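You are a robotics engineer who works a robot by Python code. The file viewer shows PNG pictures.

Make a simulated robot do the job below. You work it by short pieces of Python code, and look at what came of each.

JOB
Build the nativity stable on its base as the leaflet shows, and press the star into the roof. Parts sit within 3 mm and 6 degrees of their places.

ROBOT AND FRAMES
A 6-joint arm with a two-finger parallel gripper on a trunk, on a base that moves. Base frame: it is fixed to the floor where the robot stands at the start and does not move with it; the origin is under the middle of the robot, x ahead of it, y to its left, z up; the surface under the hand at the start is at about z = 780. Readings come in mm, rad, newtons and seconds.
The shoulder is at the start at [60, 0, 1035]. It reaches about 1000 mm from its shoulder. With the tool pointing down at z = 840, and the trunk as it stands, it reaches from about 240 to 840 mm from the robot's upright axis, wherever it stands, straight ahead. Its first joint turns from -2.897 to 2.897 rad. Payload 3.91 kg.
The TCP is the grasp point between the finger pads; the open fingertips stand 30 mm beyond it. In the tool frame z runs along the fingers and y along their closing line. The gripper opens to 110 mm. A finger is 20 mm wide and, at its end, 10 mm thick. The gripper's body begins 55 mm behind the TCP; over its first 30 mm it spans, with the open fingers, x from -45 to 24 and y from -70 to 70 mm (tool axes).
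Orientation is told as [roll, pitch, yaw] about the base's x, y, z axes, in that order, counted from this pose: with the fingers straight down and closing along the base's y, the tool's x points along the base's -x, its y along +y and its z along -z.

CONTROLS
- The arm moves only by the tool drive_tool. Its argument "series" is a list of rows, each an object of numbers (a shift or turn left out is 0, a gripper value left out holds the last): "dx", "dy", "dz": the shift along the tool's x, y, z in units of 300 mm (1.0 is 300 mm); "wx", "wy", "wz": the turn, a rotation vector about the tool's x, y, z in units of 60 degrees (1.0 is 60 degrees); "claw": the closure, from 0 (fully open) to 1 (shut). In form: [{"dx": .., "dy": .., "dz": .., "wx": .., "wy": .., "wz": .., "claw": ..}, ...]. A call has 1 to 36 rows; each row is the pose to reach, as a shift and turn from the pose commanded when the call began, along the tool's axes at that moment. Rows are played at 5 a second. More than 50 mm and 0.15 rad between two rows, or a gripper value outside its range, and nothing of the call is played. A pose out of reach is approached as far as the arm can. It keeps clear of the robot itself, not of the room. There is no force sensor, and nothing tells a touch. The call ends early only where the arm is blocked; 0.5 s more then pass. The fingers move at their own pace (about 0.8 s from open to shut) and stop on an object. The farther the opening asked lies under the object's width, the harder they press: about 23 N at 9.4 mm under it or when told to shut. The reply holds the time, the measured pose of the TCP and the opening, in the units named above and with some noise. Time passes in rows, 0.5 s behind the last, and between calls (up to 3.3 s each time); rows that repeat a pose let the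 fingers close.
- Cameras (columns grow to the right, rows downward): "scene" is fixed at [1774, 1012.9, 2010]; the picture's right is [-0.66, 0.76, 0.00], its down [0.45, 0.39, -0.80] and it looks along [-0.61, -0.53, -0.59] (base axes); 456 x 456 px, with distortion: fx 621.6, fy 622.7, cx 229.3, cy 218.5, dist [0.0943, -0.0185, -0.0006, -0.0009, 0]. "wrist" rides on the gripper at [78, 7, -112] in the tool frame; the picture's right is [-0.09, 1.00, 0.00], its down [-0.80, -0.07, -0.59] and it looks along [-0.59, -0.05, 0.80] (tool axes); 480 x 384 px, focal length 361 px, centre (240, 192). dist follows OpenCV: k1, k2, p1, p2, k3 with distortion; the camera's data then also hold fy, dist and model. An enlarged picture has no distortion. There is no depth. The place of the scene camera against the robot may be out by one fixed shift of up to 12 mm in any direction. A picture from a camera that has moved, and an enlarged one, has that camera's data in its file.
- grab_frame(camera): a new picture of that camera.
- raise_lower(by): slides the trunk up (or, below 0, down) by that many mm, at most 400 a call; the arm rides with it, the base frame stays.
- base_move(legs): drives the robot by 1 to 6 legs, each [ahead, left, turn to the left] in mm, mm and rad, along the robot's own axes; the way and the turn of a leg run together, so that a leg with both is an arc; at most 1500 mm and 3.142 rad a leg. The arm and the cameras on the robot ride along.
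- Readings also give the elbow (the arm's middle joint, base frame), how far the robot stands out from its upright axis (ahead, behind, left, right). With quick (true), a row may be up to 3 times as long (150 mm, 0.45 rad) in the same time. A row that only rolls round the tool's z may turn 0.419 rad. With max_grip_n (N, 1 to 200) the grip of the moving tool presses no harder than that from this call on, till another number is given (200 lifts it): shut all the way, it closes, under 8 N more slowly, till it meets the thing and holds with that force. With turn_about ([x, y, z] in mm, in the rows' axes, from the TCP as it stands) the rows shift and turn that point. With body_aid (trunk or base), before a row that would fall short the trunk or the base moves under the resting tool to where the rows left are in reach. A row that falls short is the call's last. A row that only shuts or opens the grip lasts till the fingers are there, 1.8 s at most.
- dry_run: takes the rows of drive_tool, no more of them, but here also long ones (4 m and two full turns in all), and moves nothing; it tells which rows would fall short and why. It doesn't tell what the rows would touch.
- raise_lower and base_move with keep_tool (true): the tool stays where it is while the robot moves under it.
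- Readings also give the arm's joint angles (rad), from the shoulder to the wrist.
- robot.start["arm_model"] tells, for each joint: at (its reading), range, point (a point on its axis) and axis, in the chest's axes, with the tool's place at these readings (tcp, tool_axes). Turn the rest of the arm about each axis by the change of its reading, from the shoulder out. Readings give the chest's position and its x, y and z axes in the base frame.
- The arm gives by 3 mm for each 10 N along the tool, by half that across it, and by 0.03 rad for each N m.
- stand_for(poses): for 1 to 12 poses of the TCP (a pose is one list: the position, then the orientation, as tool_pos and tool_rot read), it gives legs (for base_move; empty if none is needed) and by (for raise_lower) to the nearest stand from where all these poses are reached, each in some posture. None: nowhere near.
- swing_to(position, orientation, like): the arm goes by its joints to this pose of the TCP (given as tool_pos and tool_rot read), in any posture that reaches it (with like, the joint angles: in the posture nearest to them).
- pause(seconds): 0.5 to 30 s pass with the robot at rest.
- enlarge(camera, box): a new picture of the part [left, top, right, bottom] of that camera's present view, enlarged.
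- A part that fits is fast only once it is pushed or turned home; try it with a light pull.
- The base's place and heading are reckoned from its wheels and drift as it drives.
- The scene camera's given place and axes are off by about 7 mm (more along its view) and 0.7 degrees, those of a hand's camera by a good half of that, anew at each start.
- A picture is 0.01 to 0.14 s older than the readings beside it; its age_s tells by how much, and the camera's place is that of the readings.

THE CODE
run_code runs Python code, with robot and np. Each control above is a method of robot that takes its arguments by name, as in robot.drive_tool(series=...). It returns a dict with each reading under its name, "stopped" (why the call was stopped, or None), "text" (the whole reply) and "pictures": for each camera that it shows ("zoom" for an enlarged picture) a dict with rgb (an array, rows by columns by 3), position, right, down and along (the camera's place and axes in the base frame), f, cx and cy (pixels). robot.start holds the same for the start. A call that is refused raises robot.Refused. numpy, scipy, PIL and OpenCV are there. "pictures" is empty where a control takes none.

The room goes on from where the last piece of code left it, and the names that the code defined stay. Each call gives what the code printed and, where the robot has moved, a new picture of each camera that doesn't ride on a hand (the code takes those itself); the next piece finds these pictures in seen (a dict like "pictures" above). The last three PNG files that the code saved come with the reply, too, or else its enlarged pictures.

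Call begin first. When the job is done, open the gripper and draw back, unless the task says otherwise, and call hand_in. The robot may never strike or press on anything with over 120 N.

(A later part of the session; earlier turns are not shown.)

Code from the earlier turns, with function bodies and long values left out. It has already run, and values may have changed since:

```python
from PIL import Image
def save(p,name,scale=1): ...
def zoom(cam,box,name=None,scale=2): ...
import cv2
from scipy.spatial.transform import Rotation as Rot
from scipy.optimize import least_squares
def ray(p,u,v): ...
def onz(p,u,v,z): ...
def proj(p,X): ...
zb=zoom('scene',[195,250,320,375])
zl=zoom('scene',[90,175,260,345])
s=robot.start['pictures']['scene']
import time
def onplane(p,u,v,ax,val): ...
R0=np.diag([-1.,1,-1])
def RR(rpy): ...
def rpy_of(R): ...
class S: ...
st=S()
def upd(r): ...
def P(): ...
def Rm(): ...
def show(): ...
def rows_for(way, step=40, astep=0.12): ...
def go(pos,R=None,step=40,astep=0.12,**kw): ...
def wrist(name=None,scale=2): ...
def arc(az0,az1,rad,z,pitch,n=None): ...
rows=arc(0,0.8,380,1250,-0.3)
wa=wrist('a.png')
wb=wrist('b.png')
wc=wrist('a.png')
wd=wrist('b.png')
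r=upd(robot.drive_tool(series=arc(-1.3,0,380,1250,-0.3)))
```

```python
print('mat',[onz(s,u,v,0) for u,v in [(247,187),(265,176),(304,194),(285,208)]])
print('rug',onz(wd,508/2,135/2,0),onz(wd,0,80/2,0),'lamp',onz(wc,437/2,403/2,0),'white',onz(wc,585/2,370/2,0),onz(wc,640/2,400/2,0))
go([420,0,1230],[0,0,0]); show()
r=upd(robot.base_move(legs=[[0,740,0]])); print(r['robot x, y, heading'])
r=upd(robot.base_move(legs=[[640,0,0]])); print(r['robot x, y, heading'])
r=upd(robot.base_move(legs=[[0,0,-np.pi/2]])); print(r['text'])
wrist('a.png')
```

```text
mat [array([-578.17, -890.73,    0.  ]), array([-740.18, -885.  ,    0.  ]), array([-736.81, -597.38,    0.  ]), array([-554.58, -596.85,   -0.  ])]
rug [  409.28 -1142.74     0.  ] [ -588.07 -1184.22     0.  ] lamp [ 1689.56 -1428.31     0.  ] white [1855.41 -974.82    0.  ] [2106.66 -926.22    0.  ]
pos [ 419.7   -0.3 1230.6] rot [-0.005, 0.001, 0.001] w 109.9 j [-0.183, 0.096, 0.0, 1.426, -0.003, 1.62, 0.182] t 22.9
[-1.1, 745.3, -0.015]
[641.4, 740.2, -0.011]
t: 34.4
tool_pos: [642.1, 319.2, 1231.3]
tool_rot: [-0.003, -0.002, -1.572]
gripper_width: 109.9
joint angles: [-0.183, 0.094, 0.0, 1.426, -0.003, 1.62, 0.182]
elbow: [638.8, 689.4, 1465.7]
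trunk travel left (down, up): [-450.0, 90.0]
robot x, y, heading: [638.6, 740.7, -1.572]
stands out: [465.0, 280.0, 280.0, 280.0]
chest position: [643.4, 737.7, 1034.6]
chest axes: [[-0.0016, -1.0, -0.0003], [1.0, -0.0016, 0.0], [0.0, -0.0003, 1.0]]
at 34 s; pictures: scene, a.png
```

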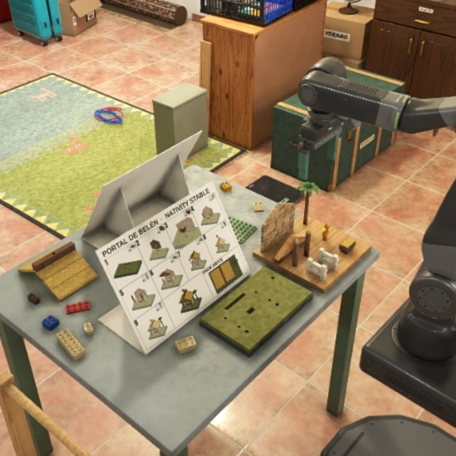

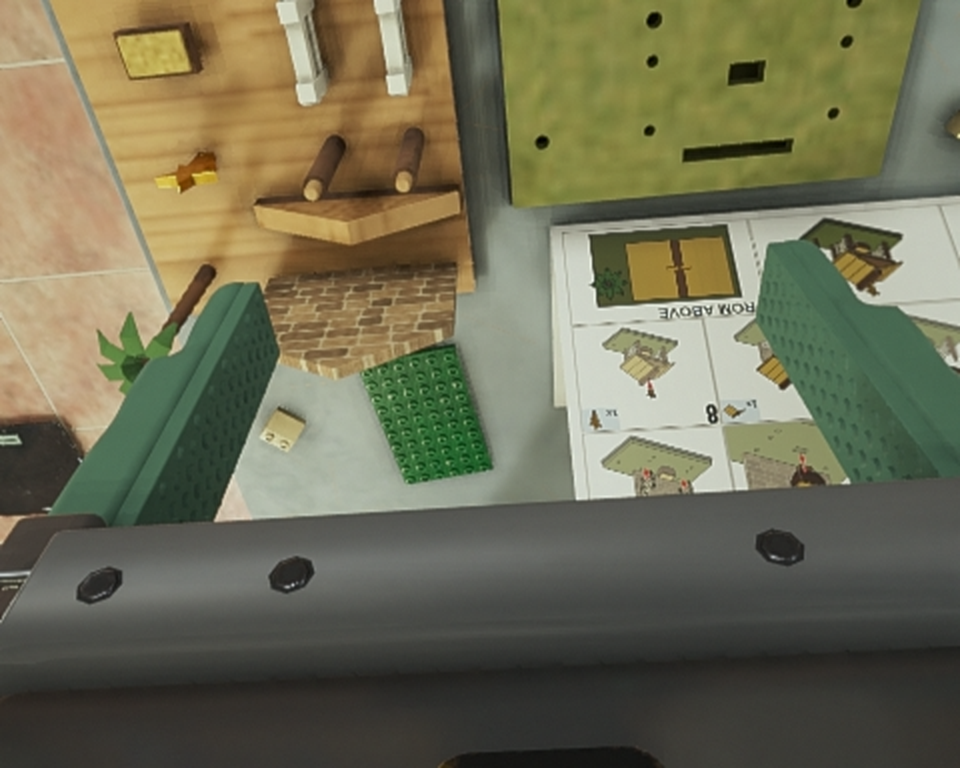

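```python
Y=-np.pi/2
go([880,300,1150],[0,-0.35,Y]); go([890,310,1000],[0,-0.35,Y]); show()
w=wrist('a.png')
def zoomat(cam,p,X,half,name=None,scale=2,rot=False):
    u,v=proj(p,X)[0]; H,W=p['rgb'].shape[:2]; hy=half*H/W
    u=np.clip(u,half,W-half); v=np.clip(v,hy,H-hy)
    z=zoom(cam,[round(u-half),round(v-hy),round(u+half),round(v+hy)])
    if name:
        im=Image.fromarray(z['rgb']); im=im.resize((im.width*scale,im.height*scale),Image.LANCZOS)
        (im.rotate(180) if rot else im).save(name)
    return z
def leaf(x,t): return np.array([x,152-150*t,780+265*t])
zoomat('wrist',w,leaf(790,0.17),75,'b.png',rot=True)
zoomat('wrist',w,leaf(900,0.2),60,'c.png',rot=True)
```

```text
pos [891.3 310.5 999.1] rot [-0.005, -0.351, -1.567] w 109.9 j [-0.846, 0.419, 0.0, 1.883, -0.445, 0.651, 1.175] t 38.2
at 38 s; pictures: scene, a.png, b.png, c.png
```

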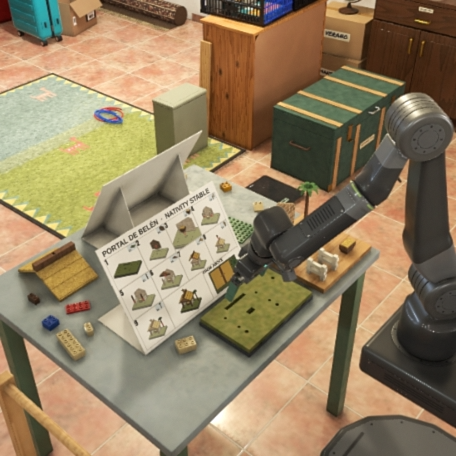

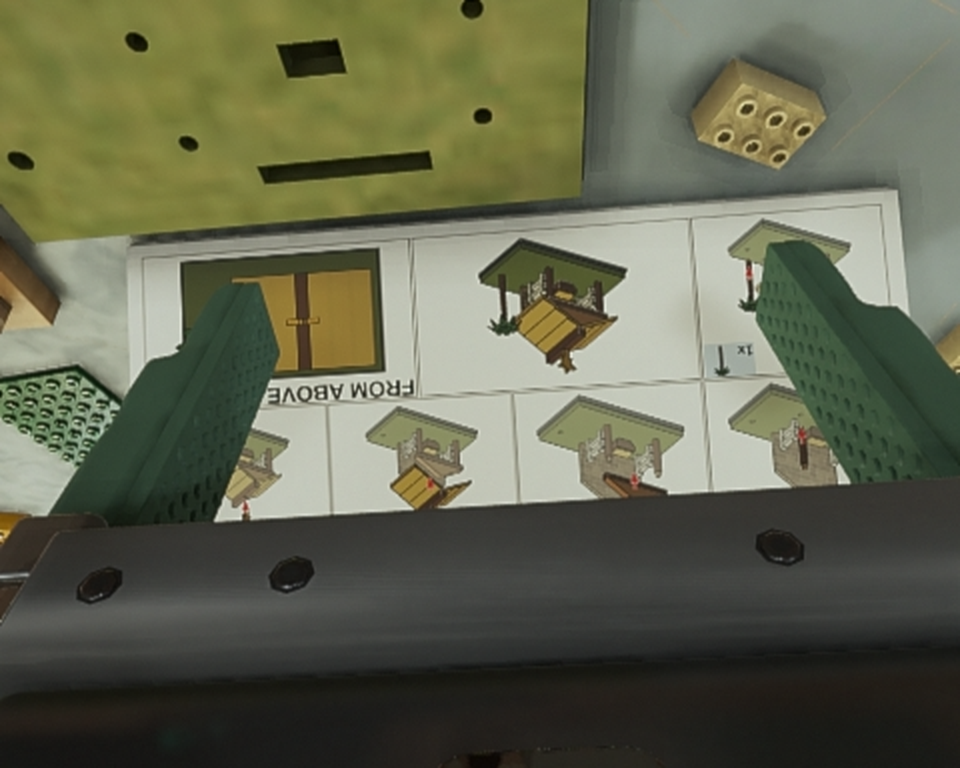

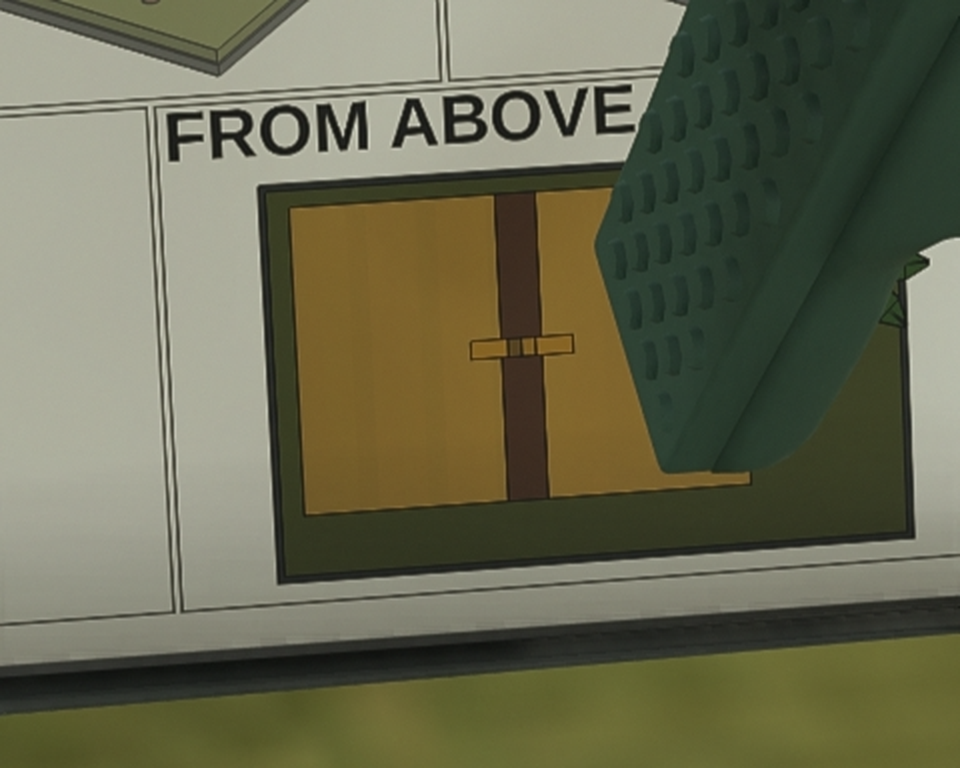

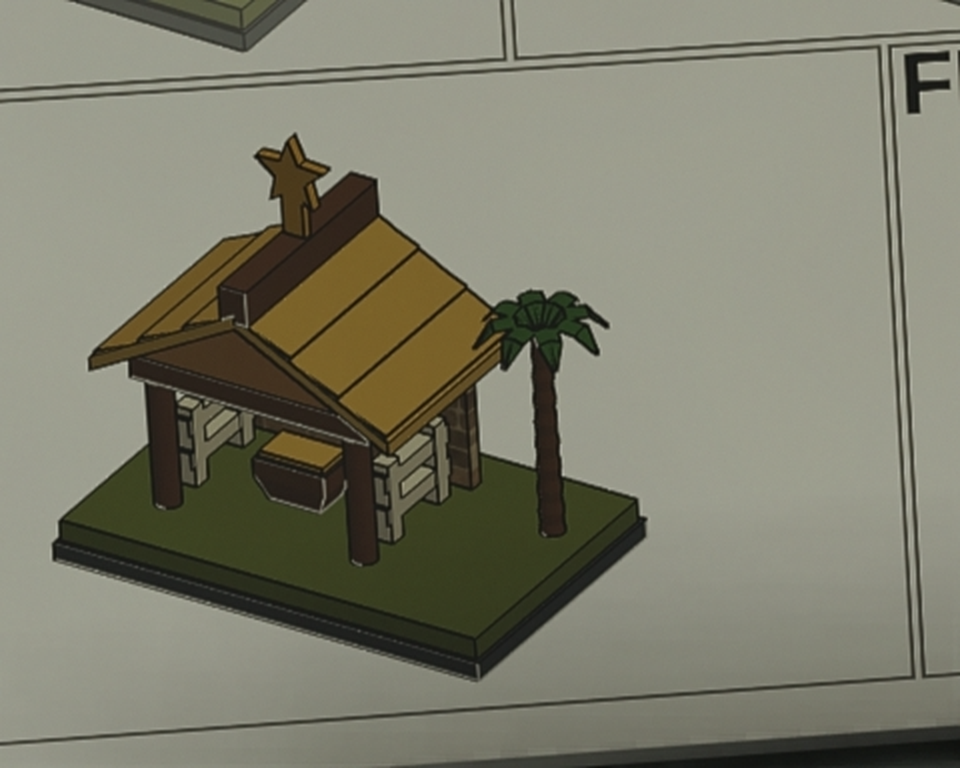

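```python
CAM=np.array([78,7,-112.])
def lookpose(T,rpy,dist,ang=0.42):
    R=RR(rpy); d=R@np.array([-np.sin(ang),-0.03,np.cos(ang)]); return np.array(T)-dist*d-R@CAM
def fine(pos,R,tol=0.4,atol=0.003,n=4,**kw):
    R=RR(R) if np.ndim(R)==1 else R
    for i in range(n):
        e=np.linalg.norm(P()-pos); a=np.linalg.norm(Rot.from_matrix(Rm().T@R).as_rotvec())
        if e<tol and a<atol: break
        r=go(pos,R,**kw)
        if r.get('stopped'): break
def snap():
    upd(robot.pause(seconds=0.5)); p=wrist(); p['P']=P(); p['R']=Rm(); p['j']=st.r['joint angles']; return p
cal=[]
T=[800,262,802]
poses=[([0,0,Y],330),([0,0,Y],260),([0,0.3,Y],300),([0,-0.3,Y],300),([0.25,0.1,Y],300),([-0.25,0.1,Y],320),([0,0,Y+0.8],300),([0,0,0],340),([0,0.3,0],300),([0,0,Y-0.8],300),([0,0,-np.pi],300),([0,0.3,-np.pi],300)]
for rpy,d in poses:
    p=lookpose(T,rpy,d); print(np.round(rpy,2),p)
```

```text
[ 0.    0.   -1.57] [802.9  318.56 991.32]
[ 0.    0.   -1.57] [800.8  290.02 927.4 ]
[ 0.    0.3  -1.57] [802.   256.5  969.79]
[ 0.   -0.3  -1.57] [802.   352.2  943.59]
[ 0.25  0.1  -1.57] [761.88 290.39 963.03]
[-0.25  0.1  -1.57] [847.1  296.86 980.31]
[ 0.    0.   -0.77] [769.59 294.32 963.93]
[0 0 0] [ 739.36  265.2  1000.45]
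[0.  0.3 0. ] [805.5  264.   969.79]
[ 0.    0.   -2.37] [833.19 291.45 963.93]
[ 0.    0.   -3.14] [844.33 260.   963.93]
[ 0.    0.3  -3.14] [794.5  260.   969.79]
at 38 s; pictures: none, as the robot has not moved
```

```python
for rpy,d in poses:
    p=lookpose(T,rpy,d); go(p,rpy); w=snap(); cal.append(w); print(P()-p,np.round(np.array(st.r['tool_rot'])-rpy,3),st.r['joint angles'])
def sheet(ps,name,cols=3):
    ims=[p['rgb'] if isinstance(p,dict) else p for p in ps]
    while len(ims)%cols: ims.append(np.zeros_like(ims[0]))
    Image.fromarray(np.vstack([np.hstack(ims[i:i+cols]) for i in range(0,len(ims),cols)])).save(name)
sheet([c['rgb'][:270] for c in cal],'a.png')
```

```text
[ 1.   -0.26 -0.92] [0.   0.   0.01] [-0.583, 0.414, 0.0, 1.787, 0.002, 0.941, 0.578]
[-2.1  -1.32  0.6 ] [ 0.  0. -0.] [-0.536, 0.578, 0.0, 1.772, 0.002, 0.792, 0.539]
[ 1.7  -0.3   0.81] [-0.  0.  0.] [-0.449, 0.665, 0.0, 1.452, 0.131, 1.3, 0.393]
[-0.2   2.9   0.91] [ 0. -0. -0.] [-0.723, 0.398, 0.0, 2.166, -0.531, 0.398, 1.199]
[-0.08 -1.19  0.07] [ 0. -0.  0.] [-0.314, 0.506, 0.0, 1.712, 0.328, 0.963, 0.131]
[ 0.8   0.24 -0.81] [-0. -0. -0.] [-0.703, 0.595, 0.0, 1.59, -0.141, 1.197, 0.761]
[-0.19  0.08 -0.63] [ 0.    0.01 -0.  ] [-0.475, 0.483, 0.0, 1.784, 0.003, 0.88, -0.325]
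[0.04 0.2  0.15] [-0. -0. -0.] [-0.379, 0.454, 0.0, 1.691, 0.003, 0.995, -1.196]
[-2.9  -2.1  -0.09] [-0.  0. -0.] [-0.623, 0.607, 0.0, 1.637, -0.278, 1.089, -0.794]
[0.81 3.45 0.27] [ 0. -0.  0.] [-0.614, 0.527, 0.0, 1.714, -0.003, 0.899, 1.415]
[ 1.77 -3.   -0.63] [-0.01 -0.    0.01] [-0.585, 0.595, 0.0, 1.595, 0.007, 0.958, 2.145]
[-0.4   0.3   0.21] [0.01 0.   0.  ] [-0.356, 0.515, 0.0, 1.67, 0.365, 0.873, 1.703]
at 64 s; pictures: scene, a.png
```

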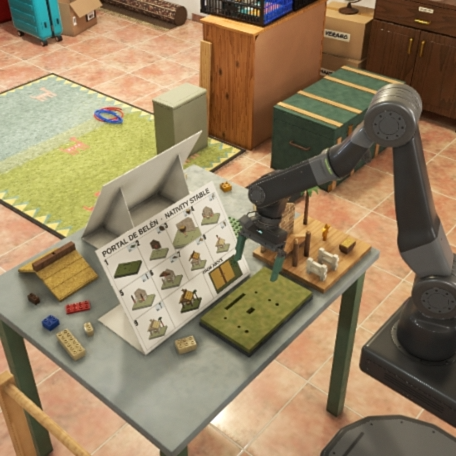

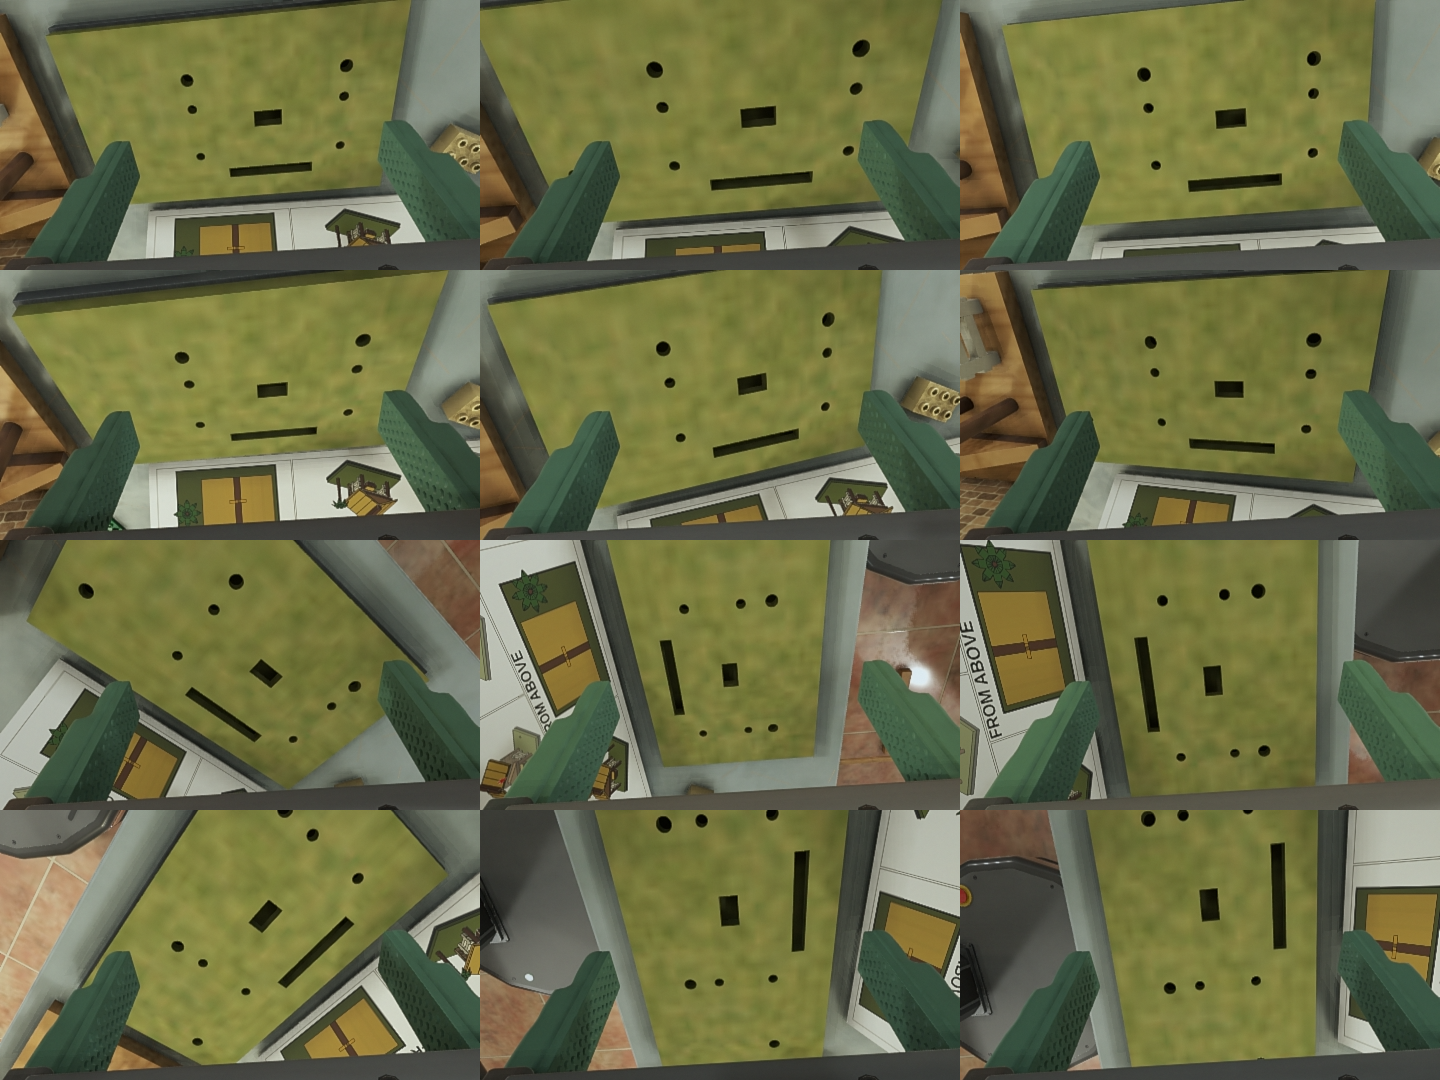

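```python
from scipy import ndimage as ndi
H0=dict(palm=(676,227),f1=(755,228),f2=(755,276),p1=(754,302),f3=(886,229),f4=(886,276),p2=(886,302),man=(820,262.5),slot=(821,208))
def blobs(p,thr=0.55,amin=15):
    g=p['rgb'][...,1].astype(np.float32); g=cv2.resize(g,None,fx=4,fy=4,interpolation=cv2.INTER_CUBIC)
    bg=cv2.morphologyEx(cv2.GaussianBlur(g,(0,0),6),cv2.MORPH_CLOSE,np.ones((111,111),np.uint8)); 
    m=g<thr*bg; lab,n=ndi.label(m); out=[]
    for i,sl in enumerate(ndi.find_objects(lab)):
        mm=lab[sl]==i+1; a=mm.sum()/16
        if a<amin or a>3000 or sl[0].start==0 or sl[1].start==0: continue
        mm=ndi.binary_fill_holes(mm)
        yy,xx=np.nonzero(mm); out.append(((xx.mean()+sl[1].start+0.5)/4,(yy.mean()+sl[0].start+0.5)/4,a))
    return np.array(out)
obs=[]
for k,c in enumerate(cal):
    B=blobs(c); W=np.array([onz(c,b[0],b[1],802) for b in B])
    line=[]
    for n,h in H0.items():
        d=np.linalg.norm(W[:,:2]-h,axis=1); i=d.argmin()
        if d[i]<14 and n not in('slot','man'): obs.append((k,n,B[i,0],B[i,1])); line.append(f"{n}({W[i,0]:.1f},{W[i,1]:.1f})")
    print(k,' '.join(line))
```

```text
0 f1(758.9,221.8) f2(758.6,270.0) p1(758.4,296.1) f3(891.3,223.0) f4(890.8,271.1) p2(890.6,297.2)
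1 f1(757.4,222.5) f2(757.1,270.7) p1(756.9,296.9) f3(889.9,223.4) f4(889.5,271.6) p2(889.4,297.8)
2 f1(757.3,224.0) f2(757.0,272.1) p1(756.8,298.1) f3(889.5,225.2) f4(888.9,273.2) p2(888.7,299.2)
3 f1(757.0,218.0) f2(756.6,267.1) p1(756.4,293.5) f3(891.0,219.2) f4(890.6,268.1) p2(890.4,294.5)
4 f1(758.0,221.4) f2(757.7,269.9) p1(757.5,296.3) f3(891.4,222.4) f4(891.0,270.9) p2(890.8,297.2)
5 f1(758.1,222.6) f2(757.9,270.6) p1(757.7,296.5) f3(889.8,223.6) f4(889.4,271.5) p2(889.2,297.4)
6 palm(679.4,226.0) f1(758.8,227.5) f2(758.5,275.9) p1(758.4,302.1) f3(891.5,228.5) f4(891.1,276.8) p2(890.9,302.9)
7 f1(756.2,232.6) f2(756.0,280.8) p1(755.6,306.8) f3(888.9,233.5) f4(888.5,281.8) p2(888.3,307.8)
8 f1(755.0,233.5) f2(754.7,281.8) p1(754.4,307.8) f3(887.9,234.5) f4(887.5,282.9) p2(887.2,308.9)
9 palm(673.9,216.5) f1(753.3,218.1) f2(753.0,266.4) p1(752.8,292.4) f3(885.8,219.0) f4(885.5,267.1)
10 palm(665.2,218.2) f1(745.1,219.9) f2(744.8,268.4) p1(744.6,294.7) f4(878.1,269.5) p2(878.0,295.8)
11 f1(746.7,220.7) f2(746.3,269.0) p1(746.0,295.0) p2(878.6,296.2)
at 64 s; pictures: none, as the robot has not moved
```

```python
def corr(p,x):
    C=np.array([p['right'],p['down'],p['along']],float).T
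    U,_,Vt=np.linalg.svd(C); C=U@Vt
    C2=C@Rot.from_rotvec(x[3:6]).as_matrix()
    q=dict(p); q['position']=np.array(p['position'])+C@x[:3]; q['right'],q['down'],q['along']=C2.T
    if len(x)>6: q['f']=p['f']*(1+x[6])
    return q
names=['palm','f1','f2','p1','f3','f4','p2']
def res(x,nf):
    hx=x[:nf]; Hs={n:np.array([x[nf+2*i],x[nf+2*i+1],x[-1]]) for i,n in enumerate(names)}
    cs=[corr(c,hx) for c in cal]
    return np.concatenate([proj(cs[k],Hs[n])[0]-[u,v] for k,n,u,v in obs])
for nf in (6,7):
    x0=np.concatenate([np.zeros(nf)]+[H0[n] for n in names]+[[802]])
    so=least_squares(res,x0,args=(nf,),x_scale='jac'); e=so.fun.reshape(-1,2)
    print('rms px',np.sqrt((e**2).mean()),so.x[:3],np.round(so.x[3:nf]*1000,2),'z',so.x[-1])
    cov=np.linalg.inv(so.jac.T@so.jac)*(e**2).mean(); print('sd',np.sqrt(np.diag(cov))[:3],np.sqrt(np.diag(cov))[3:nf]*1000,np.sqrt(cov[-1,-1]))
    print(so.x[nf:-1].reshape(-1,2))
    for k in range(len(cal)): print(k,e[[o[0]==k for o in obs]].mean(0),e[[o[0]==k for o in obs]].std(0))
    if nf==6: so6=so
```

```text
rms px 0.6796721303690421 [ -5.91   1.14 -10.83] [ 5.02 -3.96  0.35] z 805.3830388564895
sd [1.13 1.16 3.88] [2.38 4.61 8.77] 0.374864684462067
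[[668.91 224.23]
 [750.06 226.09]
 [749.84 275.33]
 [749.67 301.95]
 [885.52 226.92]
 [885.19 276.04]
 [884.84 302.87]]
0 [-1.02  0.31] [0.39 0.21]
1 [0.09 0.73] [0.29 0.11]
2 [0.8  0.94] [0.1  0.12]
3 [ 0.13 -0.78] [0.14 0.15]
4 [0.3  0.16] [0.1 0.1]
5 [-0.6  -0.57] [0.25 0.26]
6 [0.62 0.07] [0.17 0.17]
7 [0.93 0.14] [0.16 0.37]
8 [-0.42 -0.31] [0.17 0.25]
9 [-1.29  0.68] [0.31 0.27]
10 [-0.02 -0.74] [0.12 0.16]
11 [ 0.61 -1.  ] [0.19 0.18]
rms px 0.6404853094461596 [-6.21  1.93 -9.88] [  0.23  -2.64  -6.98 -40.78] z 805.7484321287142
sd [1.09 1.13 3.63] [2.52 4.47 8.5  9.38] 0.37627545183581157
[[664.41 221.81]
 [748.42 224.53]
 [747.94 275.58]
 [747.63 303.06]
 [888.96 226.58]
 [887.86 277.39]
 [887.21 305.02]]
0 [-0.94  0.5 ] [0.3  0.23]
1 [0.1  0.62] [0.2  0.13]
2 [0.77 0.88] [0.1  0.08]
3 [ 0.16 -0.58] [0.11 0.25]
4 [0.24 0.31] [0.1  0.14]
5 [-0.51 -0.43] [0.19 0.4 ]
6 [ 0.4  -0.05] [0.29 0.21]
7 [1.04 0.2 ] [0.21 0.29]
8 [-0.32 -0.51] [0.29 0.39]
9 [-1.05  0.44] [0.46 0.4 ]
10 [-0.22 -0.84] [0.22 0.25]
11 [ 0.51 -0.75] [0.24 0.24]
at 64 s; pictures: none, as the robot has not moved
```

```python
def rel(d=(0,0,0),w=(0,0,0),n=None,step=40,**kw):
    # shift d / turn w given in base axes
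    R=Rm(); d=R.T@np.array(d,float); w=R.T@np.array(w,float)
    n=n or max(1,int(np.ceil(np.linalg.norm(d)/step)),int(np.ceil(np.linalg.norm(w)/0.12)))
    rows=[dict(zip(['dx','dy','dz','wx','wy','wz'],map(float,np.r_[d/300,w/np.radians(60)]*i/n))) for i in range(1,n+1)]
    return upd(robot.drive_tool(series=rows,**kw))
go([820,300,960],[0,0,Y]); fine([820,300,960],[0,0,Y]); show()
def holes(c,z=803,tol=14,ref=H0):
    B=blobs(c); W=np.array([onz(c,b[0],b[1],z) for b in B]); o={}
    for n in names:
        d=np.linalg.norm(W[:,:2]-ref[n][:2],axis=1); i=d.argmin()
        if d[i]<tol: o[n]=(B[i,0],B[i,1],W[i])
    return o
rep=[]
for d in [(10,0,0),(-10,0,0),(0,10,0),(0,-10,0),(0,0,10),(0,0,-10),(10,0,0),(0,0,10),(0,0,10)]:
    rel(d); rel(-np.array(d)); c=snap(); o=holes(c); rep.append(c)
    W=np.array([o[n][2] for n in ['f1','f2','p1','f3','f4','p2']])
    print(d,P(),st.r['tool_rot'],'holes mean',W.mean(0)[:2],'span',(W[3:]-W[:3]).mean(0)[:2],st.r['chest position'])
```

```text
pos [820.9 300.6 960.1] rot [0.001, -0.002, -1.575] w 109.9 j [-0.593, 0.511, 0.0, 1.756, 0.0, 0.871, 0.597] t 69.0
(10, 0, 0) [820.5 300.9 960.3] [0.001, -0.002, -1.575] holes mean [825.14 263.05] span [132.7    1.04] [644.0, 738.8, 1035.9]
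(-10, 0, 0) [820.  301.3 960.9] [0.001, -0.002, -1.575] holes mean [825.1 263. ] span [132.68   1.  ] [644.0, 738.8, 1035.9]
(0, 10, 0) [818.7 302.3 960.5] [0.001, -0.002, -1.575] holes mean [824.64 262.92] span [132.59   1.08] [644.0, 738.8, 1035.9]
(0, -10, 0) [818.6 301.5 959.7] [0.001, -0.002, -1.575] holes mean [824.72 262.93] span [132.66   1.1 ] [644.0, 738.8, 1035.9]
(0, 0, 10) [818.4 302.4 959.7] [0.001, -0.002, -1.575] holes mean [824.73 262.91] span [132.63   1.03] [644.0, 738.8, 1035.9]
(0, 0, -10) [818.9 301.7 960.4] [0.001, -0.002, -1.575] holes mean [824.72 262.95] span [132.66   1.06] [644.0, 738.8, 1035.9]
(10, 0, 0) [817.8 301.1 960.4] [0.001, -0.002, -1.575] holes mean [823.82 263.11] span [132.54   1.21] [644.0, 738.8, 1035.9]
(0, 0, 10) [819.1 300.9 960.7] [0.001, -0.002, -1.575] holes mean [823.87 263.16] span [132.59   1.21] [644.0, 738.8, 1035.9]
(0, 0, 10) [818.3 301.4 959.9] [0.001, -0.002, -1.575] holes mean [823.02 262.23] span [132.87   1.21] [644.0, 738.8, 1035.9]
at 84 s; pictures: scene
```

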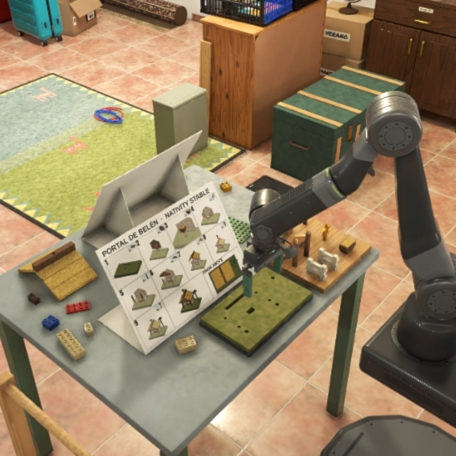

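```python
six=['f1','f2','p1','f3','f4','p2']
o=holes(rep[0]); Href={n:o[n][2] for n in six}
def truepos(c,ref=None):
    o=holes(c); ref=ref or Href
    def f(x):
        q=dict(c); q['position']=c['position']+x[:3]
        Rz=Rot.from_rotvec([0,0,x[3]]).as_matrix()
        for k in('right','down','along'): q[k]=Rz@c[k]
        return np.concatenate([proj(q,ref[n])[0]-o[n][:2] for n in six if n in o])
    s_=least_squares(f,np.zeros(4)); return s_.x
def rep1(tag):
    c=snap(); x=truepos(c); print(tag,'read',P(),'true',P()+x[:3],'err',x[:3],'yaw',round(x[3]*1000,1),st.r['tool_rot'],st.r['t']); return c
rep1('now'); rep1('pause'); upd(robot.pause(seconds=10)); rep1('pause10')
for i in range(3): rel((0,0,0)); rep1('null')
for d in [(1,0,0)]*3+[(-1,0,0)]*3+[(0,1,0)]*2+[(0,-1,0)]*2+[(0,0,-3)]*3+[(0,0,3)]*3:
    rel(d); rep1(d)
```

```text
now read [818.3 301.4 960. ] true [820.55 302.1  959.71] err [ 2.25  0.7  -0.29] yaw -1.1 [0.001, -0.002, -1.575] 84.6
pause read [818.3 301.4 959.9] true [820.55 302.07 959.6 ] err [ 2.25  0.67 -0.3 ] yaw -1.1 [0.001, -0.002, -1.575] 85.1
pause10 read [818.3 301.4 959.9] true [820.55 302.07 959.6 ] err [ 2.25  0.67 -0.3 ] yaw -1.2 [0.001, -0.002, -1.575] 95.7
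null read [818.3 301.4 959.9] true [820.56 302.08 959.62] err [ 2.26  0.68 -0.28] yaw -1.3 [0.001, -0.002, -1.575] 96.4
null read [818.3 301.4 959.9] true [820.58 302.08 959.58] err [ 2.28  0.68 -0.32] yaw -1.3 [0.001, -0.002, -1.575] 97.2
null read [818.3 301.4 959.9] true [820.57 302.08 959.57] err [ 2.27  0.68 -0.33] yaw -1.2 [0.001, -0.002, -1.575] 98.0
(1, 0, 0) read [821.4 300.3 959.7] true [823.24 301.01 960.55] err [1.84 0.71 0.85] yaw -0.4 [0.001, -0.002, -1.575] 99.0
(1, 0, 0) read [822.3 301.4 961.3] true [824.85 301.24 962.66] err [ 2.55 -0.16  1.36] yaw -1.4 [0.001, -0.002, -1.575] 100.2
(1, 0, 0) read [822.7 299.6 959.5] true [824.8  298.81 960.63] err [ 2.1  -0.79  1.13] yaw 0.0 [0.001, -0.002, -1.575] 101.1
(-1, 0, 0) read [820.5 300.7 959.8] true [822.58 301.23 960.13] err [2.08 0.53 0.33] yaw -0.3 [0.001, -0.002, -1.575] 102.1
(-1, 0, 0) read [820.3 301.  960.7] true [821.04 300.42 961.79] err [ 0.74 -0.58  1.09] yaw -0.9 [0.001, -0.002, -1.575] 103.3
(-1, 0, 0) read [819.6 300.1 960.5] true [820.81 299.58 960.44] err [ 1.21 -0.52 -0.06] yaw -0.5 [0.001, -0.002, -1.575] 104.4
(0, 1, 0) read [818.5 302.2 959.5] true [820.8  301.85 960.28] err [ 2.3  -0.35  0.78] yaw -0.7 [0.001, -0.002, -1.575] 105.2
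(0, 1, 0) read [819.2 303.7 959.6] true [820.13 303.04 959.44] err [ 0.93 -0.66 -0.16] yaw -0.8 [0.001, -0.002, -1.575] 106.2
(0, -1, 0) read [818.4 302.9 960.1] true [820.35 302.79 960.64] err [ 1.95 -0.11  0.54] yaw 0.2 [0.001, -0.002, -1.575] 107.4
(0, -1, 0) read [818.3 300.7 960.8] true [821.01 299.29 961.93] err [ 2.71 -1.41  1.13] yaw 1.3 [0.001, -0.002, -1.575] 108.3
(0, 0, -3) read [820.3 301.3 957.6] true [822.09 300.98 958.53] err [ 1.79 -0.32  0.93] yaw -1.0 [0.001, -0.002, -1.575] 109.4
(0, 0, -3) read [819.2 300.6 955.1] true [820.85 300.11 954.82] err [ 1.65 -0.49 -0.28] yaw -0.6 [0.001, -0.002, -1.575] 110.4
(0, 0, -3) read [818.4 301.4 951.4] true [819.1  301.46 952.71] err [0.7  0.06 1.31] yaw 0.7 [0.001, -0.002, -1.575] 111.5
(0, 0, 3) read [819.4 300.2 954.8] true [819.99 300.7  956.43] err [0.59 0.5  1.63] yaw 0.4 [0.001, -0.002, -1.575] 112.6
(0, 0, 3) read [819.8 300.3 956.6] true [822.1  300.9  958.08] err [2.3  0.6  1.48] yaw 1.2 [0.001, -0.002, -1.575] 113.6
(0, 0, 3) read [818.8 301.4 959.4] true [819.66 302.25 960.48] err [0.86 0.85 1.08] yaw -0.2 [0.001, -0.002, -1.575] 114.7
at 115 s; pictures: scene
```

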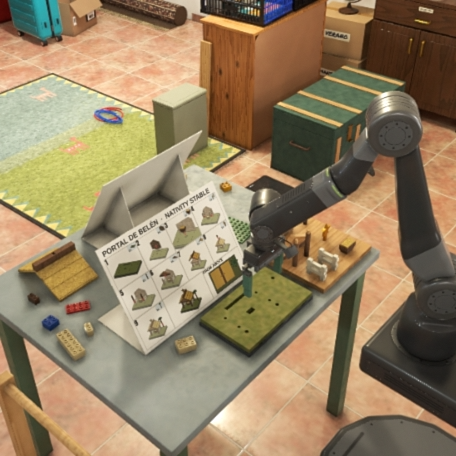

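```python
for d in [(0.1,0,0)]*3+[(0.2,0,0)]*2+[(0.4,0,0)]*3+[(-0.7,0,0)]*3:
    rel(d); rep1(d)
print('multi-row')
for d,n in [((2,0,0),20),((-2,0,0),20),((0,0,-6),30),((0,0,6),30)]:
    rel(d,n=n); rep1((d,n))
print('trunk')
for b in [-3,-3,-10,-1,17]:
    r=upd(robot.raise_lower(by=b)); rep1(b)
```

```text
(0.1, 0, 0) read [818.8 301.4 959.4] true [819.65 302.24 960.47] err [0.85 0.84 1.07] yaw -0.1 [0.001, -0.002, -1.575] 115.5
(0.1, 0, 0) read [818.8 301.4 959.4] true [819.65 302.23 960.46] err [0.85 0.83 1.06] yaw -0.2 [0.001, -0.002, -1.575] 116.3
(0.1, 0, 0) read [818.8 301.4 959.4] true [819.66 302.24 960.46] err [0.86 0.84 1.06] yaw -0.1 [0.001, -0.002, -1.575] 117.1
(0.2, 0, 0) read [818.8 301.4 959.4] true [819.64 302.23 960.46] err [0.84 0.83 1.06] yaw -0.1 [0.001, -0.002, -1.575] 117.9
(0.2, 0, 0) read [821.6 301.2 960.1] true [823.71 300.76 959.94] err [ 2.11 -0.44 -0.16] yaw -0.8 [0.001, -0.002, -1.575] 118.8
(0.4, 0, 0) read [821.5 301.3 960.1] true [823.62 300.93 959.93] err [ 2.12 -0.37 -0.17] yaw -1.0 [0.001, -0.002, -1.575] 119.6
(0.4, 0, 0) read [821.5 301.3 960.1] true [823.61 300.91 959.95] err [ 2.11 -0.39 -0.15] yaw -1.0 [0.001, -0.002, -1.575] 120.4
(0.4, 0, 0) read [821.7 301.2 958.9] true [822.2  301.71 959.13] err [0.5  0.51 0.23] yaw -0.2 [0.001, -0.002, -1.575] 121.6
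(-0.7, 0, 0) read [818.9 300.9 960.8] true [819.45 301.09 963.15] err [0.55 0.19 2.35] yaw -0.1 [0.001, -0.002, -1.575] 122.5
(-0.7, 0, 0) read [820.8 301.3 959.3] true [821.19 301.49 961.59] err [0.39 0.19 2.29] yaw 0.2 [0.001, -0.002, -1.575] 123.5
(-0.7, 0, 0) read [819.6 300.2 960.9] true [820.65 300.36 961.96] err [1.05 0.16 1.06] yaw 0.7 [0.001, -0.002, -1.575] 124.6
multi-row
((2, 0, 0), 20) read [820.3 300.  959.4] true [821.38 298.57 960.01] err [ 1.08 -1.43  0.61] yaw 0.9 [0.001, -0.002, -1.575] 129.2
((-2, 0, 0), 20) read [819.  300.  960.2] true [820.39 300.73 960.26] err [1.39 0.73 0.06] yaw -0.2 [0.001, -0.002, -1.575] 133.8
((0, 0, -6), 30) read [818.5 300.9 953.3] true [820.11 301.5  953.75] err [1.61 0.6  0.45] yaw 0.5 [0.001, -0.002, -1.575] 140.4
((0, 0, 6), 30) read [819.4 300.5 959.8] true [820.01 299.78 959.95] err [ 0.61 -0.72  0.15] yaw -0.6 [0.001, -0.002, -1.575] 147.3
trunk
-3 read [819.2 301.4 956.9] true [821.26 302.5  957.1 ] err [2.06 1.1  0.2 ] yaw -0.2 [0.001, -0.002, -1.575] 148.5
-3 read [819.4 301.4 954.6] true [820.44 300.73 955.46] err [ 1.04 -0.67  0.86] yaw -0.7 [0.001, -0.002, -1.575] 149.8
-10 read [819.2 300.4 944. ] true [821.15 299.52 944.59] err [ 1.95 -0.88  0.59] yaw 0.7 [0.001, -0.002, -1.575] 151.1
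-1 read [817.6 302.  943.3] true [819.54 301.14 943.89] err [ 1.94 -0.86  0.59] yaw 0.6 [0.001, -0.002, -1.575] 152.2
17 read [819.3 300.7 960.9] true [821.58 301.36 960.71] err [ 2.28  0.66 -0.19] yaw 0.9 [0.001, -0.002, -1.575] 153.6
at 154 s; pictures: scene
```

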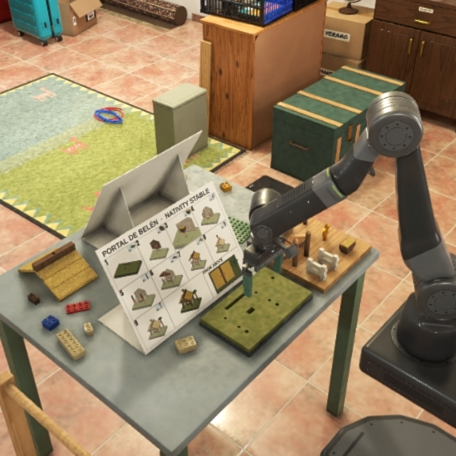

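```python
st.cp=np.array([819.4,300.8,960.1]); st.cR=RR([0.001,-0.002,-1.575]); st.log=[]
def mkrows(way,step=40,astep=0.12):
    p0,Rs=st.cp,st.cR; rows=[]; poses=[]; pa,Ra=p0,Rs
    for w_ in way:
        pb,Rb=np.array(w_[0],float),w_[1]; Rb=Ra if Rb is None else (RR(Rb) if np.ndim(Rb)==1 else Rb)
        rv=Rot.from_matrix(Ra.T@Rb).as_rotvec(); stp=w_[2] if len(w_)>2 else step
        n=max(1,int(np.ceil(np.linalg.norm(pb-pa)/stp-1e-6)),int(np.ceil(np.linalg.norm(rv)/astep)))
        for i in range(1,n+1): poses.append((pa+(pb-pa)*i/n,Ra@Rot.from_rotvec(rv*i/n).as_matrix()))
        pa,Ra=pb,Rb
    return poses
def torows(poses):
    return [dict(zip(['dx','dy','dz','wx','wy','wz'],map(float,np.r_[st.cR.T@(p-st.cp)/300,Rot.from_matrix(st.cR.T@R).as_rotvec()/np.radians(60)]))) for p,R in poses]
def path(way,step=40,astep=0.12,log=True,**kw):
    poses=mkrows(way,step,astep)
    while poses:
        k=36
        while k>1 and any(np.linalg.norm(Rot.from_matrix(st.cR.T@R).as_rotvec())>2.6 for p,R in poses[:k]): k-=1
        ch,poses=poses[:k],poses[k:]
        r=upd(robot.drive_tool(series=torows(ch),**kw))
        if r.get('stopped'):
            st.cp,st.cR=P(),Rm(); st.log=[]; raise RuntimeError('stopped: '+r['text'])
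        st.cp,st.cR=ch[-1]
    if log: st.log.append((st.cp.copy(),st.cR.copy(),P(),Rm()))
    return r
def mv(p,R=None,**kw): return path([(p,R)],**kw)
def rebase(verbose=True,n=60):
    L=st.log[-n:]; c=np.mean([l[0] for l in L],0)
    def f(x):
        E=Rot.from_rotvec(x[3:]).as_matrix()
        return np.concatenate([np.r_[(E@(l[0]-c)+c+x[:3]-l[2])/1.1,Rot.from_matrix(E@l[1]@l[3].T).as_rotvec()/0.004] for l in L])
    s_=least_squares(f,np.zeros(6)); x=s_.x; E=Rot.from_rotvec(x[3:]).as_matrix(); e=s_.fun.reshape(-1,6)
    if verbose: print('rebase n',len(L),x[:3],x[3:]*1000,'sd pos',e[:,:3].std(0)*1.1,'sd rot',e[:,3:].std(0)*4)
    st.cp=E@(st.cp-c)+c+x[:3]; st.cR=E@st.cR
    st.log=[(E@(l[0]-c)+c+x[:3],E@l[1],l[2],l[3]) for l in st.log]
    return e
def snap():
    p=wrist(); p['P']=P(); p['R']=Rm(); p['j']=st.r['joint angles']; p['cp']=st.cp.copy(); p['cR']=st.cR.copy(); return p
rng=np.random.default_rng(1)
cal2=[]; T=np.array([815,262,803.])
yaws=np.r_[np.linspace(Y,0.3,10),np.linspace(0.1,-3.4,20),np.linspace(-3.2,Y,8)]
for yw in yaws:
    for tr in range(200):
        rpy=[rng.uniform(-0.4,0.4),rng.uniform(-0.3,0.5),yw]; d=rng.uniform(250,380)
        p=lookpose(T+[rng.uniform(-15,15),rng.uniform(-10,10),0],rpy,d,ang=0.47); R=RR(rpy)
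        # clearance of hand corners from leaflet / tray parts
        pts=np.array([p+R@np.array(q) for q in [(0,65,30),(0,-65,30),(110,0,-110),(-50,80,-60),(-50,-80,-60),(30,80,-60),(30,-80,-60),(0,0,-260)]])
        ok=(pts[:,2]>880).all() and (pts[:,1]>152-150*(np.minimum(pts[:,2],1045)-780)/265+80).all() and ((pts[:,0]>660)|(pts[:,2]>1010)).all()
        if ok and 'every row' in robot.dry_run(series=torows(mkrows([(p,rpy)])))['text']: break
    else: print('skip'); continue
    mv(p,rpy); cal2.append(snap())
e=rebase(); print(np.round(e[:,:3]*1.1,1).T)
```

```text
rebase n 38 [-0.41 -0.09  0.19] [-0.34 -0.31  2.95] sd pos [0.84 0.82 0.81] sd rot [2.63 3.06 3.14]
[[-0.2 -0.2  0.2 -0.4 -1.5  0.5  0.5 -0.2  0.4 -1.6 -0.5  0.4  1.6 -0.3 -0.   2.2  0.4 -0.2  1.3  0.2  0.   1.  -1.3 -0.8 -0.6  0.7 -0.4 -0.9  1.1
  -0.9 -0.4  0.2  0.5 -0.3 -0.   0.4  0.7 -1.5]
 [ 1.6  0.4  1.5  0.4 -1.3  0.7  0.2  0.8  1.7  0.6  1.1 -1.2 -0.4 -1.1 -0.   0.1 -1.  -0.1 -0.3 -1.  -0.3 -0.5 -0.1  0.6 -0.3 -1.4 -1.2 -0.7  0.7
   0.4  0.8  0.6  0.1 -0.3  0.4 -0.3 -1.3 -0.1]
 [ 0.5  0.5  1.  -0.7  0.7 -0.9 -0.5  0.2 -1.3 -0.6  0.  -0.8 -1.  -2.1 -0.8  0.5  0.3  1.2 -0.6  0.  -1.4  0.9 -0.   1.   0.8  0.   1.1  0.4  0.2
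   0.4 -1.5  0.7 -0.8  0.1  0.   0.7  0.8  0.8]]
at 205 s; pictures: scene
```

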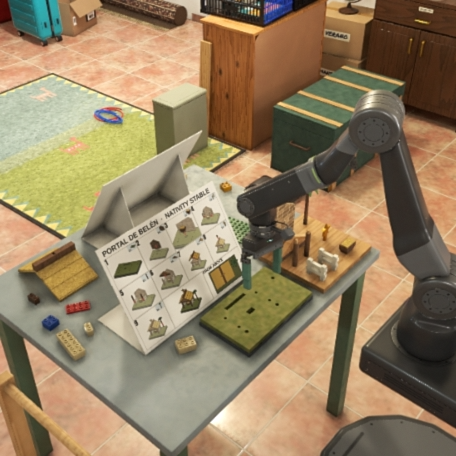

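```python
from scipy.sparse import lil_matrix
views=cal+cal2
hx0=np.array([-5.5,2,-3,0,0,0])
Hr={n:np.array(v) for n,v in dict(palm=(672,224),f1=(751.5,226),f2=(751,274.5),p1=(751,300.5),f3=(884,227),f4=(883.5,275.5),p2=(883.3,301.5)).items()}
obs=[]
for k,c in enumerate(views):
    o=holes(corr(c,hx0),803,9,Hr)
    for n in o:
        ar=[b[2] for b in blobs(c) if b[0]==o[n][0]] if False else None
        obs.append((k,n,o[n][0],o[n][1]))
print(len(obs))
def Cm(p): return np.array([p['right'],p['down'],p['along']],float).T
def pert(c,d):
    E=Rot.from_rotvec(d[3:]).as_matrix(); q=dict(c); q['position']=E@(c['position']-c['P'])+c['P']+d[:3]
    for k in('right','down','along'): q[k]=E@c[k]
    return q
def BA(views,obs,sp=0.6,sr=0.0015,x0=None):
    nv=len(views); ng=6+14+3
    def un(x):
        Hs={n:np.array([x[6+2*i],x[7+2*i],x[20]+x[21]*(x[6+2*i]-817)+x[22]*(x[7+2*i]-262)]) for i,n in enumerate(names)}
        return x[:6],Hs,x[ng:].reshape(-1,6)
    def f(x):
        hx,Hs,D=un(x); cs=[pert(corr(c,hx),d) for c,d in zip(views,D)]
        return np.concatenate([(proj(cs[k],Hs[n])[0]-[u,v])/0.1 for k,n,u,v in obs]+[(D/np.r_[[sp]*3,[sr]*3]).ravel()])
    if x0 is None: x0=np.concatenate([hx0]+[Hr[n] for n in names]+[[803,0,0],np.zeros(6*nv)])
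    Sp=lil_matrix((2*len(obs)+6*nv,len(x0)),dtype=int)
    for i,(k,n,u,v) in enumerate(obs): Sp[2*i:2*i+2,:ng]=1; Sp[2*i:2*i+2,ng+6*k:ng+6*k+6]=1
    for i in range(6*nv): Sp[2*len(obs)+i,ng+i]=1
    from scipy.optimize._numdiff import approx_derivative,group_columns
    g=group_columns(Sp); x=x0.copy()
    for it in range(6):
        r_=f(x); J=approx_derivative(f,x,method='2-point',abs_step=1e-6,sparsity=(Sp,g)).toarray()
        w=np.ones(len(r_)); m=2*len(obs)
        if it>1: w[:m]=1/np.sqrt(1+(r_[:m]/3)**2)
        x=x-np.linalg.lstsq(J*w[:,None],r_*w,rcond=None)[0]
    r_=f(x); sd=np.sqrt(np.diag(np.linalg.inv(J.T@J)))
    return x,un(x),r_,sd
x,(hx,Hs,D),r_,sd=BA(views,obs)
print('hx',hx[:3],hx[3:]*1000,'sd',sd[:3],sd[3:6]*1000,'z',x[20],sd[20],'tilt',x[21:23]*1000)
print('px rms',np.median(np.abs(r_[:2*len(obs)]))*0.148,np.abs(r_[:2*len(obs)]).max()*.1,'D sd',D[:,:3].std(0),D[:,3:].std(0)*1000)
for n in names: print(n,Hs[n])
print(np.linalg.norm(Hs['f3']-Hs['f1']),np.linalg.norm(Hs['f2']-Hs['f1']),np.linalg.norm(Hs['p1']-Hs['f1']))
```

```text
303
hx [-7.75 -1.63 -3.13] [ 2.39  3.02 -2.88] sd [0.24 0.28 0.87] [0.49 0.87 1.31] z 805.4796407413199 0.35159480893575273 tilt [-0.49 -0.13]
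px rms 0.03175113339474194 0.11924947287008791 D sd [0.46 0.48 0.56] [0.51 0.74 0.76]
palm [672.63 225.2  805.55]
f1 [751.45 227.1  805.52]
f2 [750.92 275.03 805.51]
p1 [750.59 300.96 805.51]
f3 [883.24 228.66 805.45]
f4 [882.68 276.55 805.45]
p2 [882.38 302.51 805.44]
131.79413254240217 47.93342113594529 73.86925275363924
at 205 s; pictures: none, as the robot has not moved
```

```python
HX=hx.copy(); ZB=805.5
BY=np.arctan2(*((Hs['f3']+Hs['f4']+Hs['p2']-Hs['f1']-Hs['f2']-Hs['p1'])[[1,0]])); BO=(Hs['f1']+Hs['f3'])/2; BO[2]=ZB
def Rz(a): return Rot.from_rotvec([0,0,a]).as_matrix()
def L2W(l): return BO+np.asarray(l,float)@Rz(BY).T
def W2L(w): return (np.asarray(w,float)-BO)@Rz(BY)
print(BY,BO,{n:W2L(Hs[n]) for n in names})
vs=[pert(corr(c,HX),d) for c,d in zip(views,D)]
def rectify(p,O,ex,ey,rx,ry,res=0.1):
    xs=np.arange(rx[0],rx[1],res)+res/2; ys=np.arange(ry[0],ry[1],res)+res/2
    X=np.asarray(O)[None,None]+xs[None,:,None]*np.asarray(ex)+ys[:,None,None]*np.asarray(ey)
    uv=proj(p,X.reshape(-1,3)).reshape(len(ys),len(xs),2).astype(np.float32)-0.5
    return cv2.remap(p['rgb'],uv[...,0],uv[...,1],cv2.INTER_CUBIC),xs,ys
ex,ey,ez=Rz(BY).T
ims=[rectify(v,BO,ex,ey,(-85,85),(-35,90),0.1)[0].astype(np.float32) for v in vs]
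_,xs,ys=rectify(vs[0],BO,ex,ey,(-85,85),(-35,90),0.1)
med=np.median(np.array(ims),0); del ims
Image.fromarray(med.astype('uint8')[::2,::2]).save('a.png')
g=med[...,1]; m=g<0.58*np.median(g); lab,n=ndi.label(m)
for i,sl in enumerate(ndi.find_objects(lab)):
    mm=lab==i+1; yy,xx=np.nonzero(mm); 
    print('c',xs[xx].mean().round(2),ys[yy].mean().round(2),'size',mm.sum(1).max()*0.1,mm.sum(0).max()*0.1,'dia',2*np.sqrt(mm.sum()*0.01/np.pi))
_snap=snap
def snap(): return corr(_snap(),HX)
def wz(c,X,half,name=None,scale=2,rot=False):
    u,v=proj(c,X)[0]; hy=half*0.8
    u=np.clip(u,half,480-half); v=np.clip(v,hy,384-hy); l,t=round(u-half),round(v-hy)
    z=zoom('wrist',[l,t,l+2*half,t+2*hy]); q=dict(c); q.update({k:z[k] for k in('rgb','f','cx','cy')})
    if name:
        im=Image.fromarray(z['rgb']); im=im.resize((im.width*scale,im.height*scale),Image.LANCZOS); (im.rotate(180) if rot else im).save(name)
    return q
path([([700,330,1060],[0,0,Y]),([490,330,1060],[0,0,Y])]); t1=snap(); save(t1,'b.png',2)
mv([490,250,1080],[0,0.2,Y]); t2=snap(); save(t2,'c.png',2)
```

```text
0.011694481122023138 [817.35 227.88 805.5 ] {'palm': array([-144.74,   -0.99,    0.05]), 'f1': array([-65.9 ,  -0.01,   0.02]), 'f2': array([-65.87,  47.92,   0.01]), 'p1': array([-65.9 ,  73.86,   0.01]), 'f3': array([65.9 ,  0.01, -0.05]), 'f4': array([65.89, 47.91, -0.05]), 'p2': array([65.9 , 73.86, -0.06])}
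c 0.05 -20.93 size 80.30000000000001 10.4 dia 32.22564770291422
c -65.9 -0.03 size 7.9 7.9 dia 7.860681592966189
c 65.89 0.01 size 7.800000000000001 7.9 dia 7.85176787456663
c -0.07 33.92 size 24.400000000000002 14.4 dia 21.009377738841742
c -65.87 47.9 size 7.9 8.0 dia 7.901071755044693
c 65.89 47.91 size 8.1 8.0 dia 7.995583627300293
c 65.88 73.85 size 10.4 10.5 dia 10.436744849429498
c -65.89 73.83 size 10.4 10.3 dia 10.328214224052092
at 210 s; pictures: scene, a.png, b.png, c.png
```

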